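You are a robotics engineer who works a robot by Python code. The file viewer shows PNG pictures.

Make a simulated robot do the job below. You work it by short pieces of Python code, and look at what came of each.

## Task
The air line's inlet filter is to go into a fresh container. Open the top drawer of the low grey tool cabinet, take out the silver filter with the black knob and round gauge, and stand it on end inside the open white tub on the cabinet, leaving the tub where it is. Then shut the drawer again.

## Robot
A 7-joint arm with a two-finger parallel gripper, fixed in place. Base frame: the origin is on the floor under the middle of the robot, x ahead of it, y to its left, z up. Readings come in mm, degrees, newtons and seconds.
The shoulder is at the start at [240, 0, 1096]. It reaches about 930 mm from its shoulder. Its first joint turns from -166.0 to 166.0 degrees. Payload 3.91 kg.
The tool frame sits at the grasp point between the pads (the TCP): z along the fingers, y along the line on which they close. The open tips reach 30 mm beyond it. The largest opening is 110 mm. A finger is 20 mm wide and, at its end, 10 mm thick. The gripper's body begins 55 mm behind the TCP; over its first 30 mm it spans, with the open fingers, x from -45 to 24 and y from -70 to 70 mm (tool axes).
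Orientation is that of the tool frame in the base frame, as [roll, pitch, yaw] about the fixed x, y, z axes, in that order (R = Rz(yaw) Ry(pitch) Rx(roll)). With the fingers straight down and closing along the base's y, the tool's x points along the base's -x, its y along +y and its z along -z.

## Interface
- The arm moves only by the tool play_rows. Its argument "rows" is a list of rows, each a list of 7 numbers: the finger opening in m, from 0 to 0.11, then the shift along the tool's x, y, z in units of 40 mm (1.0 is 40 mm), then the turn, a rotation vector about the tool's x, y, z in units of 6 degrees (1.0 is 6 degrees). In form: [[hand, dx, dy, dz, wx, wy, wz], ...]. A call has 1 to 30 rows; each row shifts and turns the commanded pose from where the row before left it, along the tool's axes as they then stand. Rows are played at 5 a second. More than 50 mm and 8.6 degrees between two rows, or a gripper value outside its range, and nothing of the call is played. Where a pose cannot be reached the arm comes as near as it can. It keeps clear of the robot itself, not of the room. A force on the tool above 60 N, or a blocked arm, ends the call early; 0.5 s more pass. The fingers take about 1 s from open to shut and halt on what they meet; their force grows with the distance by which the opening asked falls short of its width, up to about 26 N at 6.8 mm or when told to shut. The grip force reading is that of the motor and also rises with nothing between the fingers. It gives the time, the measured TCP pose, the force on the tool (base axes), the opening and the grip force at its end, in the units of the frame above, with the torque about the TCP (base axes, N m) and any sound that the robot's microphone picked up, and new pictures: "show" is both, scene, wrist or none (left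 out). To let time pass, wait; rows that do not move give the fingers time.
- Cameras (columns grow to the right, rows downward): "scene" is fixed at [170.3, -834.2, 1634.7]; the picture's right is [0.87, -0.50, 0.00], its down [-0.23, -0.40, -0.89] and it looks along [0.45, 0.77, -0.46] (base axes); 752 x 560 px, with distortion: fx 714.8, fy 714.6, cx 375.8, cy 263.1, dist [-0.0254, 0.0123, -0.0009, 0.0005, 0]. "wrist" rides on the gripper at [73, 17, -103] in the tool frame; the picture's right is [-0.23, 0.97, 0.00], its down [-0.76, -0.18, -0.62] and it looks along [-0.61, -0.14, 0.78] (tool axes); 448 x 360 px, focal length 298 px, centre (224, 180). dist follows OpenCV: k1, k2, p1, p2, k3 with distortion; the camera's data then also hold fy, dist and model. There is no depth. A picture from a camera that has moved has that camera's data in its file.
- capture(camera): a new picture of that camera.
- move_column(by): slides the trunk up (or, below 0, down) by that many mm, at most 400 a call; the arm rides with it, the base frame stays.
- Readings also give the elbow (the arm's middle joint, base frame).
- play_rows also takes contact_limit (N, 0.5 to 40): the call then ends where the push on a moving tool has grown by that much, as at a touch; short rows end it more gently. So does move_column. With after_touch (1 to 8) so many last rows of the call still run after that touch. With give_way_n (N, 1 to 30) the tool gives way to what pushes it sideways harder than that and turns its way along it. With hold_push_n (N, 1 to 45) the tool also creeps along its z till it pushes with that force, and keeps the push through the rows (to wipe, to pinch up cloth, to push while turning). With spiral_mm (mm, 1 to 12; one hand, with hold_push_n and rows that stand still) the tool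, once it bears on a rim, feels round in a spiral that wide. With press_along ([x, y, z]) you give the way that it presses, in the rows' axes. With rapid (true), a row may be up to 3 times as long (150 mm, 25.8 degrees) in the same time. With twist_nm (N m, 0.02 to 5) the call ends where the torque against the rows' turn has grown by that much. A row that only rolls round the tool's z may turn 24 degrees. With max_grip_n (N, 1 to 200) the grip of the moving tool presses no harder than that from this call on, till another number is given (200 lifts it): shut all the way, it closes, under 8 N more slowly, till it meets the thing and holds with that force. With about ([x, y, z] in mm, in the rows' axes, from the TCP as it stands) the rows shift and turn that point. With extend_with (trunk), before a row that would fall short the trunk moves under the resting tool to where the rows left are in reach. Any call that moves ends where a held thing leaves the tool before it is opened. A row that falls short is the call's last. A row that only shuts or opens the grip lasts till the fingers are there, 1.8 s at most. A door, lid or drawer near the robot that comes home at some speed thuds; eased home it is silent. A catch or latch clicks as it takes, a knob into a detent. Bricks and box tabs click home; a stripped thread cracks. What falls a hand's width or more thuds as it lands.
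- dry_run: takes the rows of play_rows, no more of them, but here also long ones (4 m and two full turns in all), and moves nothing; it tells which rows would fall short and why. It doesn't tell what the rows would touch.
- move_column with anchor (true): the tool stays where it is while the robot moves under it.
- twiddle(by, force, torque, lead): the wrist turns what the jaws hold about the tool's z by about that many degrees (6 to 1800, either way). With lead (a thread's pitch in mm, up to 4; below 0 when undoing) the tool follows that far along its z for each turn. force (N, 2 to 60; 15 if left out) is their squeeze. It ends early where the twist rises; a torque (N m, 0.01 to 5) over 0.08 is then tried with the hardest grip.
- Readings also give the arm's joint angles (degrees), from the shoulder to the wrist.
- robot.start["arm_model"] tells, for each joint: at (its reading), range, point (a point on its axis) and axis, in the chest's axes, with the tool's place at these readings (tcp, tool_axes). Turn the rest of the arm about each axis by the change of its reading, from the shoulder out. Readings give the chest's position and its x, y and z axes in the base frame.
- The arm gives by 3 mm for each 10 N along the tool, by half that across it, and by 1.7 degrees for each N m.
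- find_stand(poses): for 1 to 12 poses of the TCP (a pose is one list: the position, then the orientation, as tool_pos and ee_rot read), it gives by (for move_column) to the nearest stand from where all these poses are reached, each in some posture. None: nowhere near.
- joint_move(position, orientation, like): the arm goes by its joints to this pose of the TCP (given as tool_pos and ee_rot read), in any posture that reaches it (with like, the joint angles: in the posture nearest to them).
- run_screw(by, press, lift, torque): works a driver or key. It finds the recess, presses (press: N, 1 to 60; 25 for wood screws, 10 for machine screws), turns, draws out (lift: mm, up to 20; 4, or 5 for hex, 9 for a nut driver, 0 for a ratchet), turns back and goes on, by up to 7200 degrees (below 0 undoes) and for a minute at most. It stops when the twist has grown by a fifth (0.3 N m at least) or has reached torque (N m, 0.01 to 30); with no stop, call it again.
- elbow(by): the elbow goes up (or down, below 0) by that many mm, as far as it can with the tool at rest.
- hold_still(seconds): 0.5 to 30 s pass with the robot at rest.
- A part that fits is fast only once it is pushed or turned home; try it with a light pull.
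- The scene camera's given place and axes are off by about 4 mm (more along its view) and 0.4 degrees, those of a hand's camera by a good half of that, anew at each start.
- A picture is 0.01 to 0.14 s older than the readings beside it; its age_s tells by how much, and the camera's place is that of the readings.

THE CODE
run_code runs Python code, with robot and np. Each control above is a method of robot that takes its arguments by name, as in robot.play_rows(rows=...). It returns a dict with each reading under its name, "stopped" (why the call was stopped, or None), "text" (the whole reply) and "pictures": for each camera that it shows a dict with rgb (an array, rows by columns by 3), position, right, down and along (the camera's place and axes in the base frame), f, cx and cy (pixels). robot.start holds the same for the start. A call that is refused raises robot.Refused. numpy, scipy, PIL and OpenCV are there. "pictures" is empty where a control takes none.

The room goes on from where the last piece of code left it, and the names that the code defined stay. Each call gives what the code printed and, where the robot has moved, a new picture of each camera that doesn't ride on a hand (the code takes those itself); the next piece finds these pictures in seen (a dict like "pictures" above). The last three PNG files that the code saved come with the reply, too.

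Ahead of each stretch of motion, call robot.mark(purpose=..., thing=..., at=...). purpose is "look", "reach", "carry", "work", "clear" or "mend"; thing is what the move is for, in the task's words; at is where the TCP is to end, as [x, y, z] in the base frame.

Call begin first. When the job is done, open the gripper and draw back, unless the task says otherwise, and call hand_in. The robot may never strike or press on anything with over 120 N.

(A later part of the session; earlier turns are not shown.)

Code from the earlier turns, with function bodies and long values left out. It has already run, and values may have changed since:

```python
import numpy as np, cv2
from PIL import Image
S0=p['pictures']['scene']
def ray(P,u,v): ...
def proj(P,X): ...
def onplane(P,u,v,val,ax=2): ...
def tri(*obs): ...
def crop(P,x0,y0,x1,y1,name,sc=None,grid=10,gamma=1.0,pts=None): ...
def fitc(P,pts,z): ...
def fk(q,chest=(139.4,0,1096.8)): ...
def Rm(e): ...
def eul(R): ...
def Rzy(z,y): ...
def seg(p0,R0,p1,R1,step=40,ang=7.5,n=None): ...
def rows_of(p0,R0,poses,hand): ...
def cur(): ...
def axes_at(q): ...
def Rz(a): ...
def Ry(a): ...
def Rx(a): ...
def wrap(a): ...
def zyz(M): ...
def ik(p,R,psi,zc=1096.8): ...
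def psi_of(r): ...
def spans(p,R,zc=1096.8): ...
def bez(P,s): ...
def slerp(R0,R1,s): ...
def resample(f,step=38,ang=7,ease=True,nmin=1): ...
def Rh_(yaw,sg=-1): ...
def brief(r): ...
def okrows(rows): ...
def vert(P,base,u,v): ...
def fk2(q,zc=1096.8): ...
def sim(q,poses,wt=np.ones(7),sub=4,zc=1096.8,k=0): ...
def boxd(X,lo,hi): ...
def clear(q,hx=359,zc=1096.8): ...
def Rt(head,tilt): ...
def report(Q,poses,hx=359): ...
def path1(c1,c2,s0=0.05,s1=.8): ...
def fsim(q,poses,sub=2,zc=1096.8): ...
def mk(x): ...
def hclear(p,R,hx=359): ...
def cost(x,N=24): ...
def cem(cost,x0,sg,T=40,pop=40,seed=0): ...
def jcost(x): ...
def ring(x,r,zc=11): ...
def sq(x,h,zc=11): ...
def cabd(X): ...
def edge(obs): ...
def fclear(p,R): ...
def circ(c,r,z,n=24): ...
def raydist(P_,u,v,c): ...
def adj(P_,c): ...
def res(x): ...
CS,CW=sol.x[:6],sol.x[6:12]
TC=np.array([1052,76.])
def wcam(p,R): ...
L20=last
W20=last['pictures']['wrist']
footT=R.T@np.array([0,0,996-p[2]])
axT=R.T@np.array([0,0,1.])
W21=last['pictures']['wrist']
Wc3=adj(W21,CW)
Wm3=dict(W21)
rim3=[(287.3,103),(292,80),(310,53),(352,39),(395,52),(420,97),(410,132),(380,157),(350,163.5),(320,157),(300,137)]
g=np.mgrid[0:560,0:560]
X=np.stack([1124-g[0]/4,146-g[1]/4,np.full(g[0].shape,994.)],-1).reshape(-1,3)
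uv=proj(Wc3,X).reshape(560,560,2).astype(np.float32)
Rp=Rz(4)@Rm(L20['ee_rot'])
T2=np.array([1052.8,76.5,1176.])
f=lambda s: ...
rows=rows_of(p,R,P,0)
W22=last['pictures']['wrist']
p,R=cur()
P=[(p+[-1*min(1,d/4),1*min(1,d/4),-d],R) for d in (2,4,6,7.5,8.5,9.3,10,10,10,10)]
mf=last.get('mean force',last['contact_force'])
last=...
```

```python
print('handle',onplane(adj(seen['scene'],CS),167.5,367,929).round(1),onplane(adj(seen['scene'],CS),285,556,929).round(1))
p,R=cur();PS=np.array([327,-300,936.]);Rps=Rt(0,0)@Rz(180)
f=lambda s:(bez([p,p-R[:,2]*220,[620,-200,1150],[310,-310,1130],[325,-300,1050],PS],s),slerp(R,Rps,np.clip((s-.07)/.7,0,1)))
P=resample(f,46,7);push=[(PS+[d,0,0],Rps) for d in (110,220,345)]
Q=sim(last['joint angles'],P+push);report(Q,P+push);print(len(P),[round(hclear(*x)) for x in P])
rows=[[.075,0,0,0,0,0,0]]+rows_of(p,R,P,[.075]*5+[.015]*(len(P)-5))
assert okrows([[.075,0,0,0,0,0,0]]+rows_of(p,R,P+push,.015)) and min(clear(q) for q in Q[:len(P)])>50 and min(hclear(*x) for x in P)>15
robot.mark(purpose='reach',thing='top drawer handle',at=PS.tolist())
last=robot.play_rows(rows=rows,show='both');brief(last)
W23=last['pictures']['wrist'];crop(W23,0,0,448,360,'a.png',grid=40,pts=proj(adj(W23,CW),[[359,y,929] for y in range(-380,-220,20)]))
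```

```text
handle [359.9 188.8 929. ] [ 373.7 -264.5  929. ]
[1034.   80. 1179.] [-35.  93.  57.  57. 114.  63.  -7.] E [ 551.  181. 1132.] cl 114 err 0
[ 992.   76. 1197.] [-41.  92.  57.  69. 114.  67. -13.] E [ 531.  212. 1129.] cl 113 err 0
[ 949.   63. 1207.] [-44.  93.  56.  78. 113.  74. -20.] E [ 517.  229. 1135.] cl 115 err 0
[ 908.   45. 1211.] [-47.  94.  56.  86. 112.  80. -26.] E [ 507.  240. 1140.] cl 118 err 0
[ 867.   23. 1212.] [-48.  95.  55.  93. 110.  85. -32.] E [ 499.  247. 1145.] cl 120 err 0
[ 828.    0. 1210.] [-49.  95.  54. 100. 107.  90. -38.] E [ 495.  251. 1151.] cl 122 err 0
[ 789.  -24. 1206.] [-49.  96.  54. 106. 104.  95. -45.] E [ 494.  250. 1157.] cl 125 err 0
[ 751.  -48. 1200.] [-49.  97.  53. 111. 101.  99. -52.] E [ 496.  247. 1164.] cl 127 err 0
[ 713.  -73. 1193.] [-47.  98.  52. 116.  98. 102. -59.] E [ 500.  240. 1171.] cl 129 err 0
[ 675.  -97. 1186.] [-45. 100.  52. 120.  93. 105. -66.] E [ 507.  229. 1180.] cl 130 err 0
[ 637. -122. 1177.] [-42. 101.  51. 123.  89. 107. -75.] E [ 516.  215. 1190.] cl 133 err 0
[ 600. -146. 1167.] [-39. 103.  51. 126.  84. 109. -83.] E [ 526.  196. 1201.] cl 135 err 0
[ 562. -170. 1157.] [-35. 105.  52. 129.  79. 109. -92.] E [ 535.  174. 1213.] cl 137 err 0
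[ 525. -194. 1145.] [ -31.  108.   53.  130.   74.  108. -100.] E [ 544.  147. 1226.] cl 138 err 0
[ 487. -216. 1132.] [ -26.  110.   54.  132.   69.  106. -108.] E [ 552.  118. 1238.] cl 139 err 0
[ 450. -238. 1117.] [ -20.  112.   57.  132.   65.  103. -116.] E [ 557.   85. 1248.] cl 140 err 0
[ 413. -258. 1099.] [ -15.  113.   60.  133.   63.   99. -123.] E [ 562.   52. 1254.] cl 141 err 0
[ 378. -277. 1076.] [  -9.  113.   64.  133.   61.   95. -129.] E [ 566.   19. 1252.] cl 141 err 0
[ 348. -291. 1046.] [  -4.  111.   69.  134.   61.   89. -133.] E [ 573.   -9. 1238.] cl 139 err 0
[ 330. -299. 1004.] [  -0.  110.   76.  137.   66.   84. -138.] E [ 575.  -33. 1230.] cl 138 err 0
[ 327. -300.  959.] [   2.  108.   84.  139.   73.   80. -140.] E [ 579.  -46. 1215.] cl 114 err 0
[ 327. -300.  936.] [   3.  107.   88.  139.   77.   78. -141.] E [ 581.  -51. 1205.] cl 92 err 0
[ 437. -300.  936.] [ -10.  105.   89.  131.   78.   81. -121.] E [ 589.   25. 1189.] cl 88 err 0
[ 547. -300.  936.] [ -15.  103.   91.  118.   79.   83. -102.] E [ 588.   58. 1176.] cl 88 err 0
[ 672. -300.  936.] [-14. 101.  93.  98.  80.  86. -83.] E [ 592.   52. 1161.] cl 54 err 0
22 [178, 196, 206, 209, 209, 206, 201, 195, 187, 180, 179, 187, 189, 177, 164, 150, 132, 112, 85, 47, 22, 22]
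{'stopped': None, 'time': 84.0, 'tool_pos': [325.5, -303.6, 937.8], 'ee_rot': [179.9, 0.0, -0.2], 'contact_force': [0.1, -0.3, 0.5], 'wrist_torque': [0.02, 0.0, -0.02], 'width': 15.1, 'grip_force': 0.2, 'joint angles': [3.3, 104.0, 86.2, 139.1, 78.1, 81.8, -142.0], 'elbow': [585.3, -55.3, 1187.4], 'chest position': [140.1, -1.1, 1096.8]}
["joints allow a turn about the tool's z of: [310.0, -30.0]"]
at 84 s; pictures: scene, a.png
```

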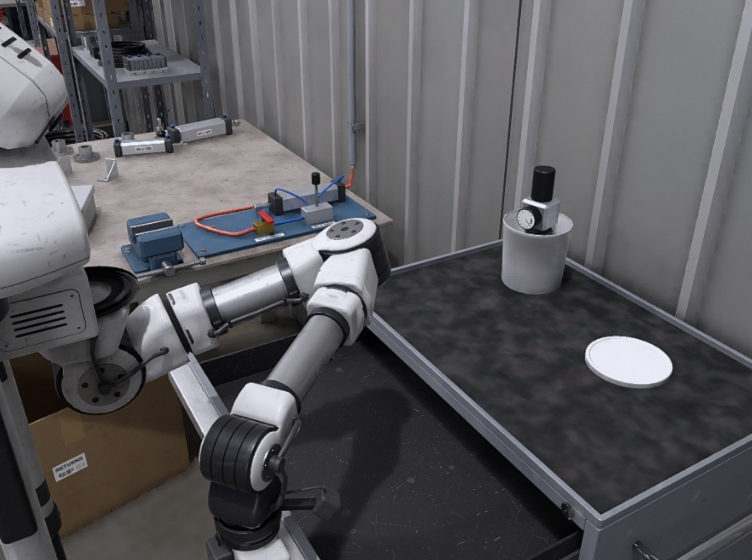

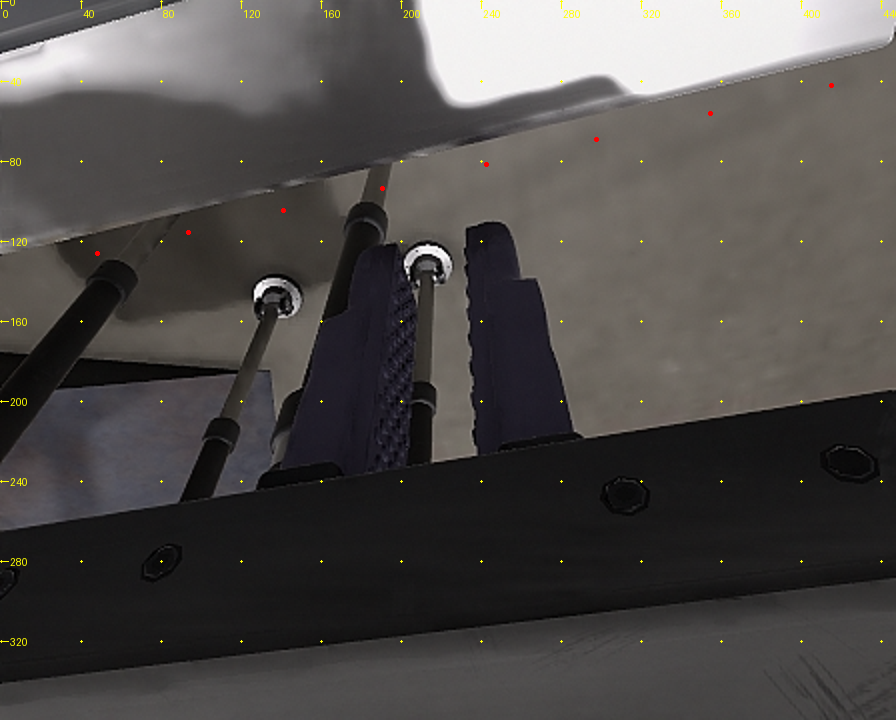

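```python
p,R=cur()
xs=[337,346,352,359,371,390,415,443,471,499,527,553,577,597,613,626,636,643]
robot.mark(purpose='work',thing='top drawer',at=[664,-303,935])
last=robot.play_rows(rows=rows_of(p,R,[(np.array([x,p[1],935.]),R) for x in xs],.015));brief(last)
if last['stopped'] is None:
    p,R=cur()
    last=robot.play_rows(rows=rows_of(p,R,[(np.array([x,p[1],p[2]]),R) for x in [p[0]+5,p[0]+9]+list(np.arange(p[0]+12,676,2.))],.015),contact_limit=18,show='both');brief(last)
    W24=last['pictures']['wrist'];S24=last['pictures']['scene'];crop(W24,0,0,448,360,'a.png',grid=40)
    Image.fromarray(np.hstack([S0['rgb'][470:560,510:620],S24['rgb'][470:560,510:620]])).resize((1320,540),Image.BICUBIC).save('b.png')
```

```text
{'stopped': None, 'time': 88.0, 'tool_pos': [642.2, -299.9, 933.1], 'ee_rot': [180.0, 0.1, -0.2], 'contact_force': [-4.7, 0.6, -0.8], 'wrist_torque': [-0.02, 0.02, 0.04], 'width': 15.7, 'grip_force': 0.1, 'joint angles': [-14.9, 98.7, 90.8, 102.9, 81.6, 87.1, -87.6], 'elbow': [594.4, 55.7, 1151.8], 'chest position': [139.9, -1.0, 1097.3]}
["joints allow a turn about the tool's z of: [260.0, -90.0]"]
{'stopped': "stopped in row 13: the force on the tool changed by as much as was asked; the commanded pose now lies on the row's line, as far along as the tool got", 'time': 91.3, 'tool_pos': [666.6, -301.5, 933.7], 'ee_rot': [179.8, 0.6, -0.1], 'contact_force': [-3.2, 0.9, 0.3], 'wrist_torque': [0.02, 0.01, 0.05], 'width': 15.7, 'grip_force': 0.6, 'joint angles': [-14.1, 98.3, 91.3, 98.0, 81.3, 87.5, -83.6], 'elbow': [595.5, 51.1, 1149.5], 'chest position': [139.8, -1.1, 1097.2]}
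["joints allow a turn about the tool's z of: [250.0, -90.0]", 'heard: click', "stopped in row 13: the force on the tool changed by as much as was asked; the commanded pose now lies on the row's line, as far along as the tool got"]
at 91 s; pictures: scene, a.png, b.png
```

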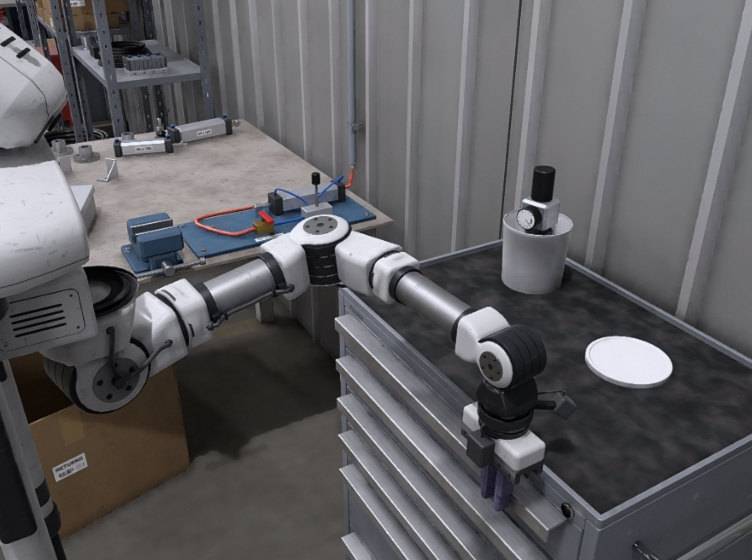

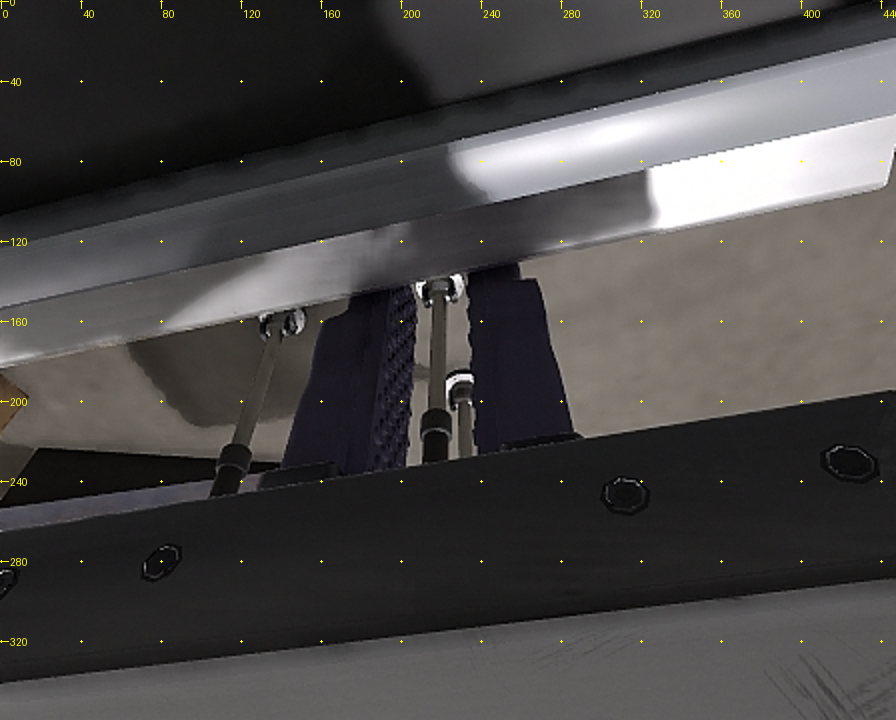

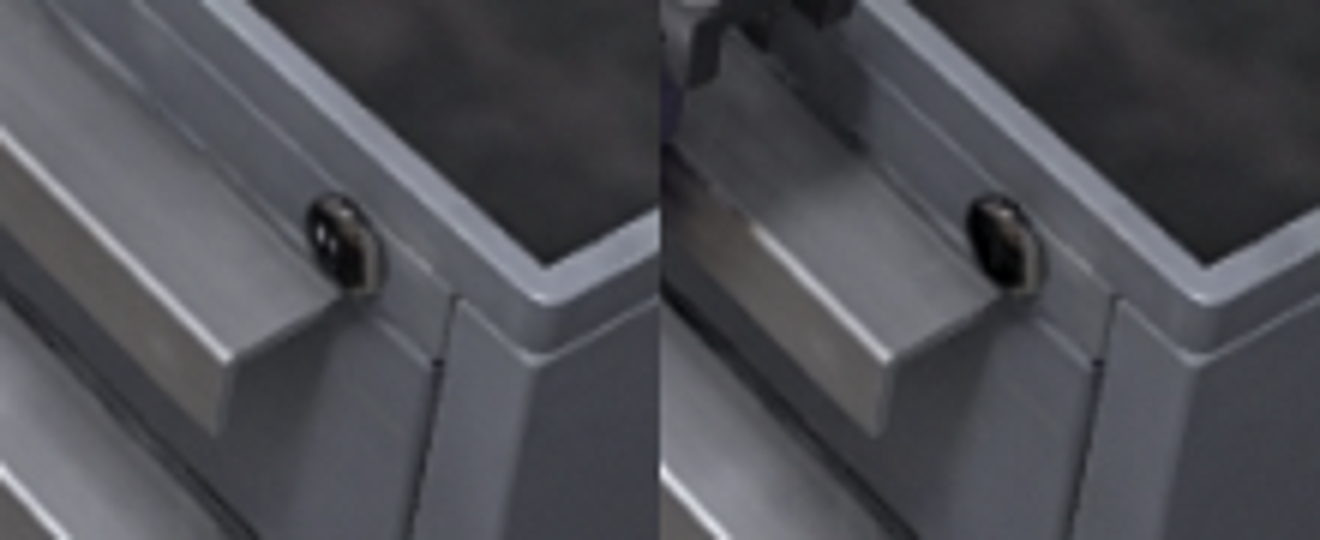

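```python
p,R=cur();E_=np.array([560,-300,1080.])
P=resample(lambda s:(bez([p,p+[-80,0,15],E_],s),R),35)
rows=rows_of(p,R,P,[.015]+[.11]*(len(P)-1))
assert okrows(rows)
robot.mark(purpose='clear',thing='top drawer',at=E_.tolist())
last=robot.play_rows(rows=rows,show='scene');brief(last)
SE=last['pictures']['scene']
Image.fromarray(np.hstack([S0['rgb'][150:400,480:690],SE['rgb'][150:400,480:690]])).resize((1260,750),Image.BICUBIC).save('a.png')
Image.fromarray(np.hstack([S0['rgb'][470:560,510:620],SE['rgb'][470:560,510:620]])).resize((1320,540),Image.BICUBIC).save('b.png')
```

```text
{'stopped': None, 'time': 93.1, 'tool_pos': [559.1, -299.3, 1079.8], 'ee_rot': [179.9, 0.2, 0.1], 'contact_force': [0.2, 0.1, -0.9], 'wrist_torque': [-0.02, 0.01, 0.05], 'width': 109.9, 'grip_force': 0.1, 'joint angles': [-15.8, 110.1, 75.3, 108.7, 65.8, 96.4, -97.0], 'elbow': [569.7, 58.6, 1229.7], 'chest position': [140.2, -1.1, 1096.7]}
["joints allow a turn about the tool's z of: [270.0, -80.0]"]
at 93 s; pictures: scene, a.png, b.png
```

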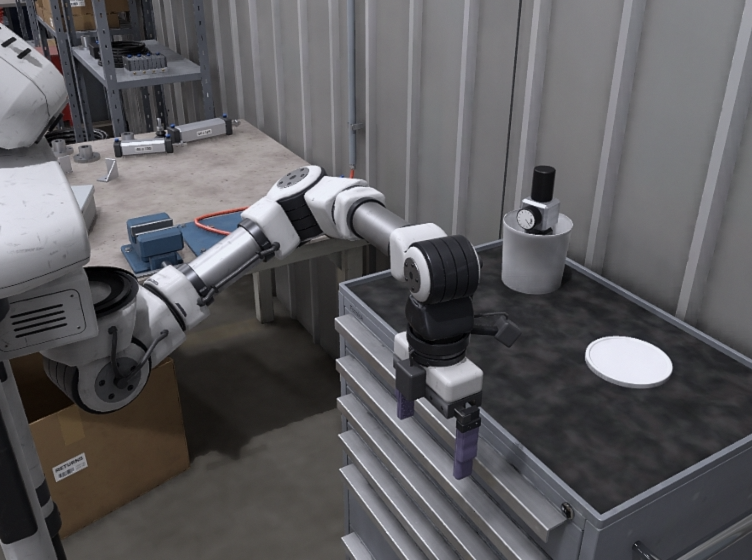

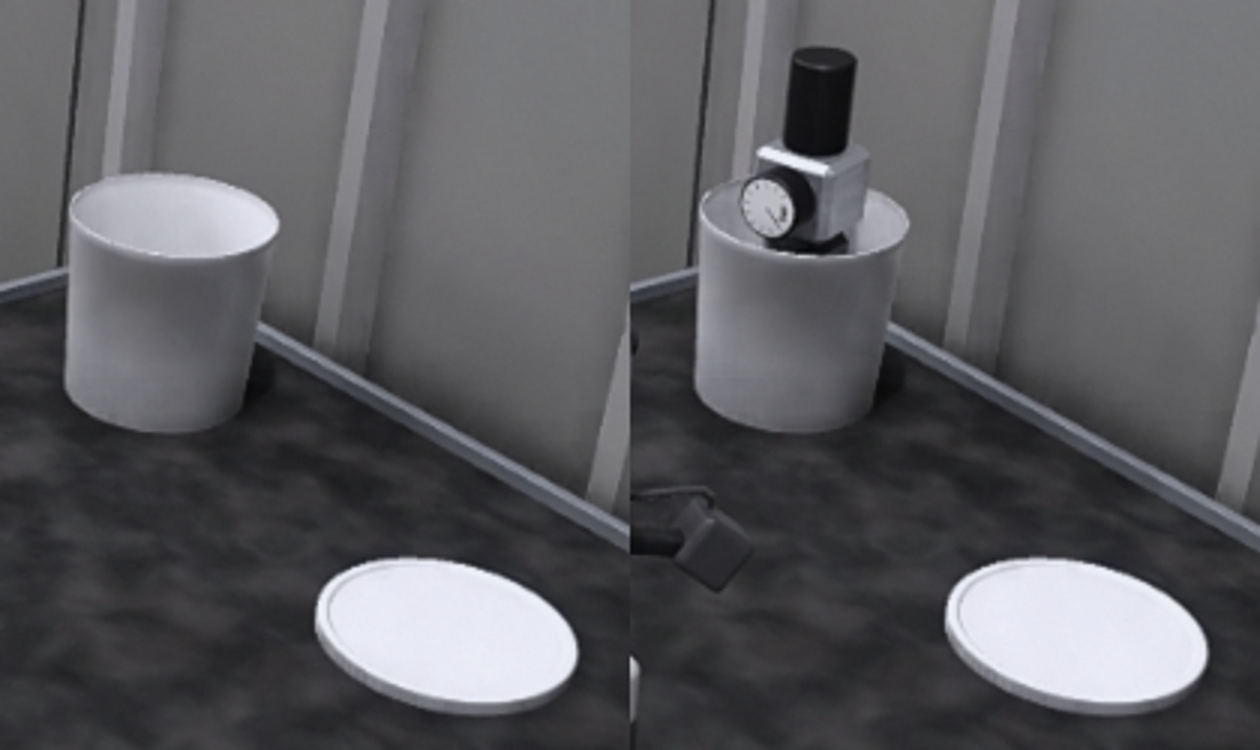

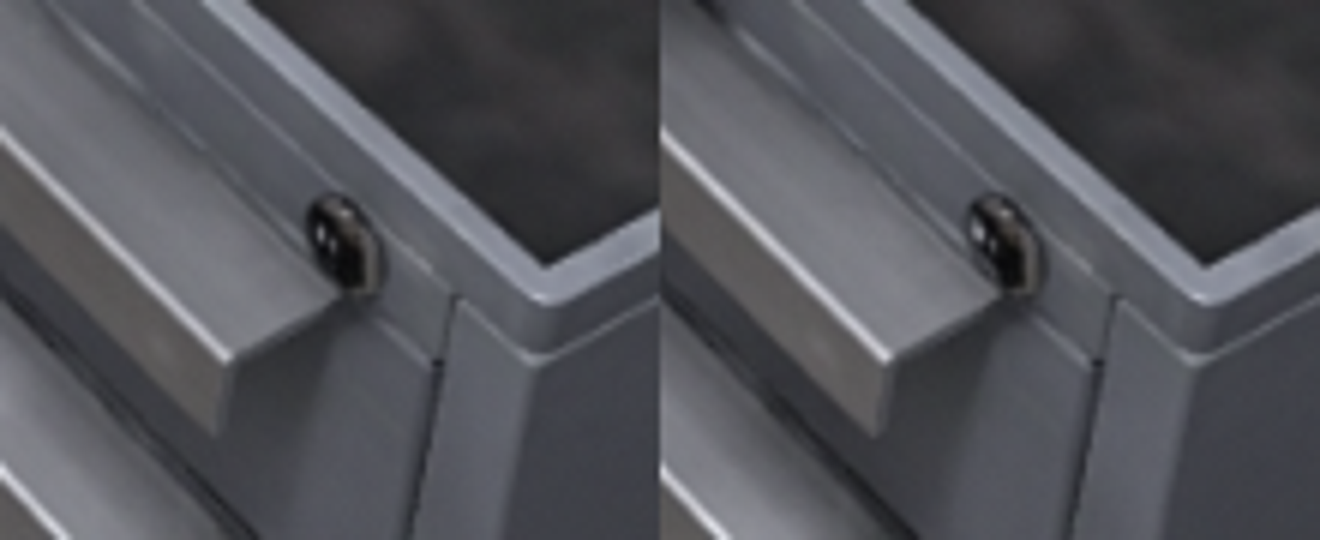

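Request:
hand_in()

```text
Handed in.
```

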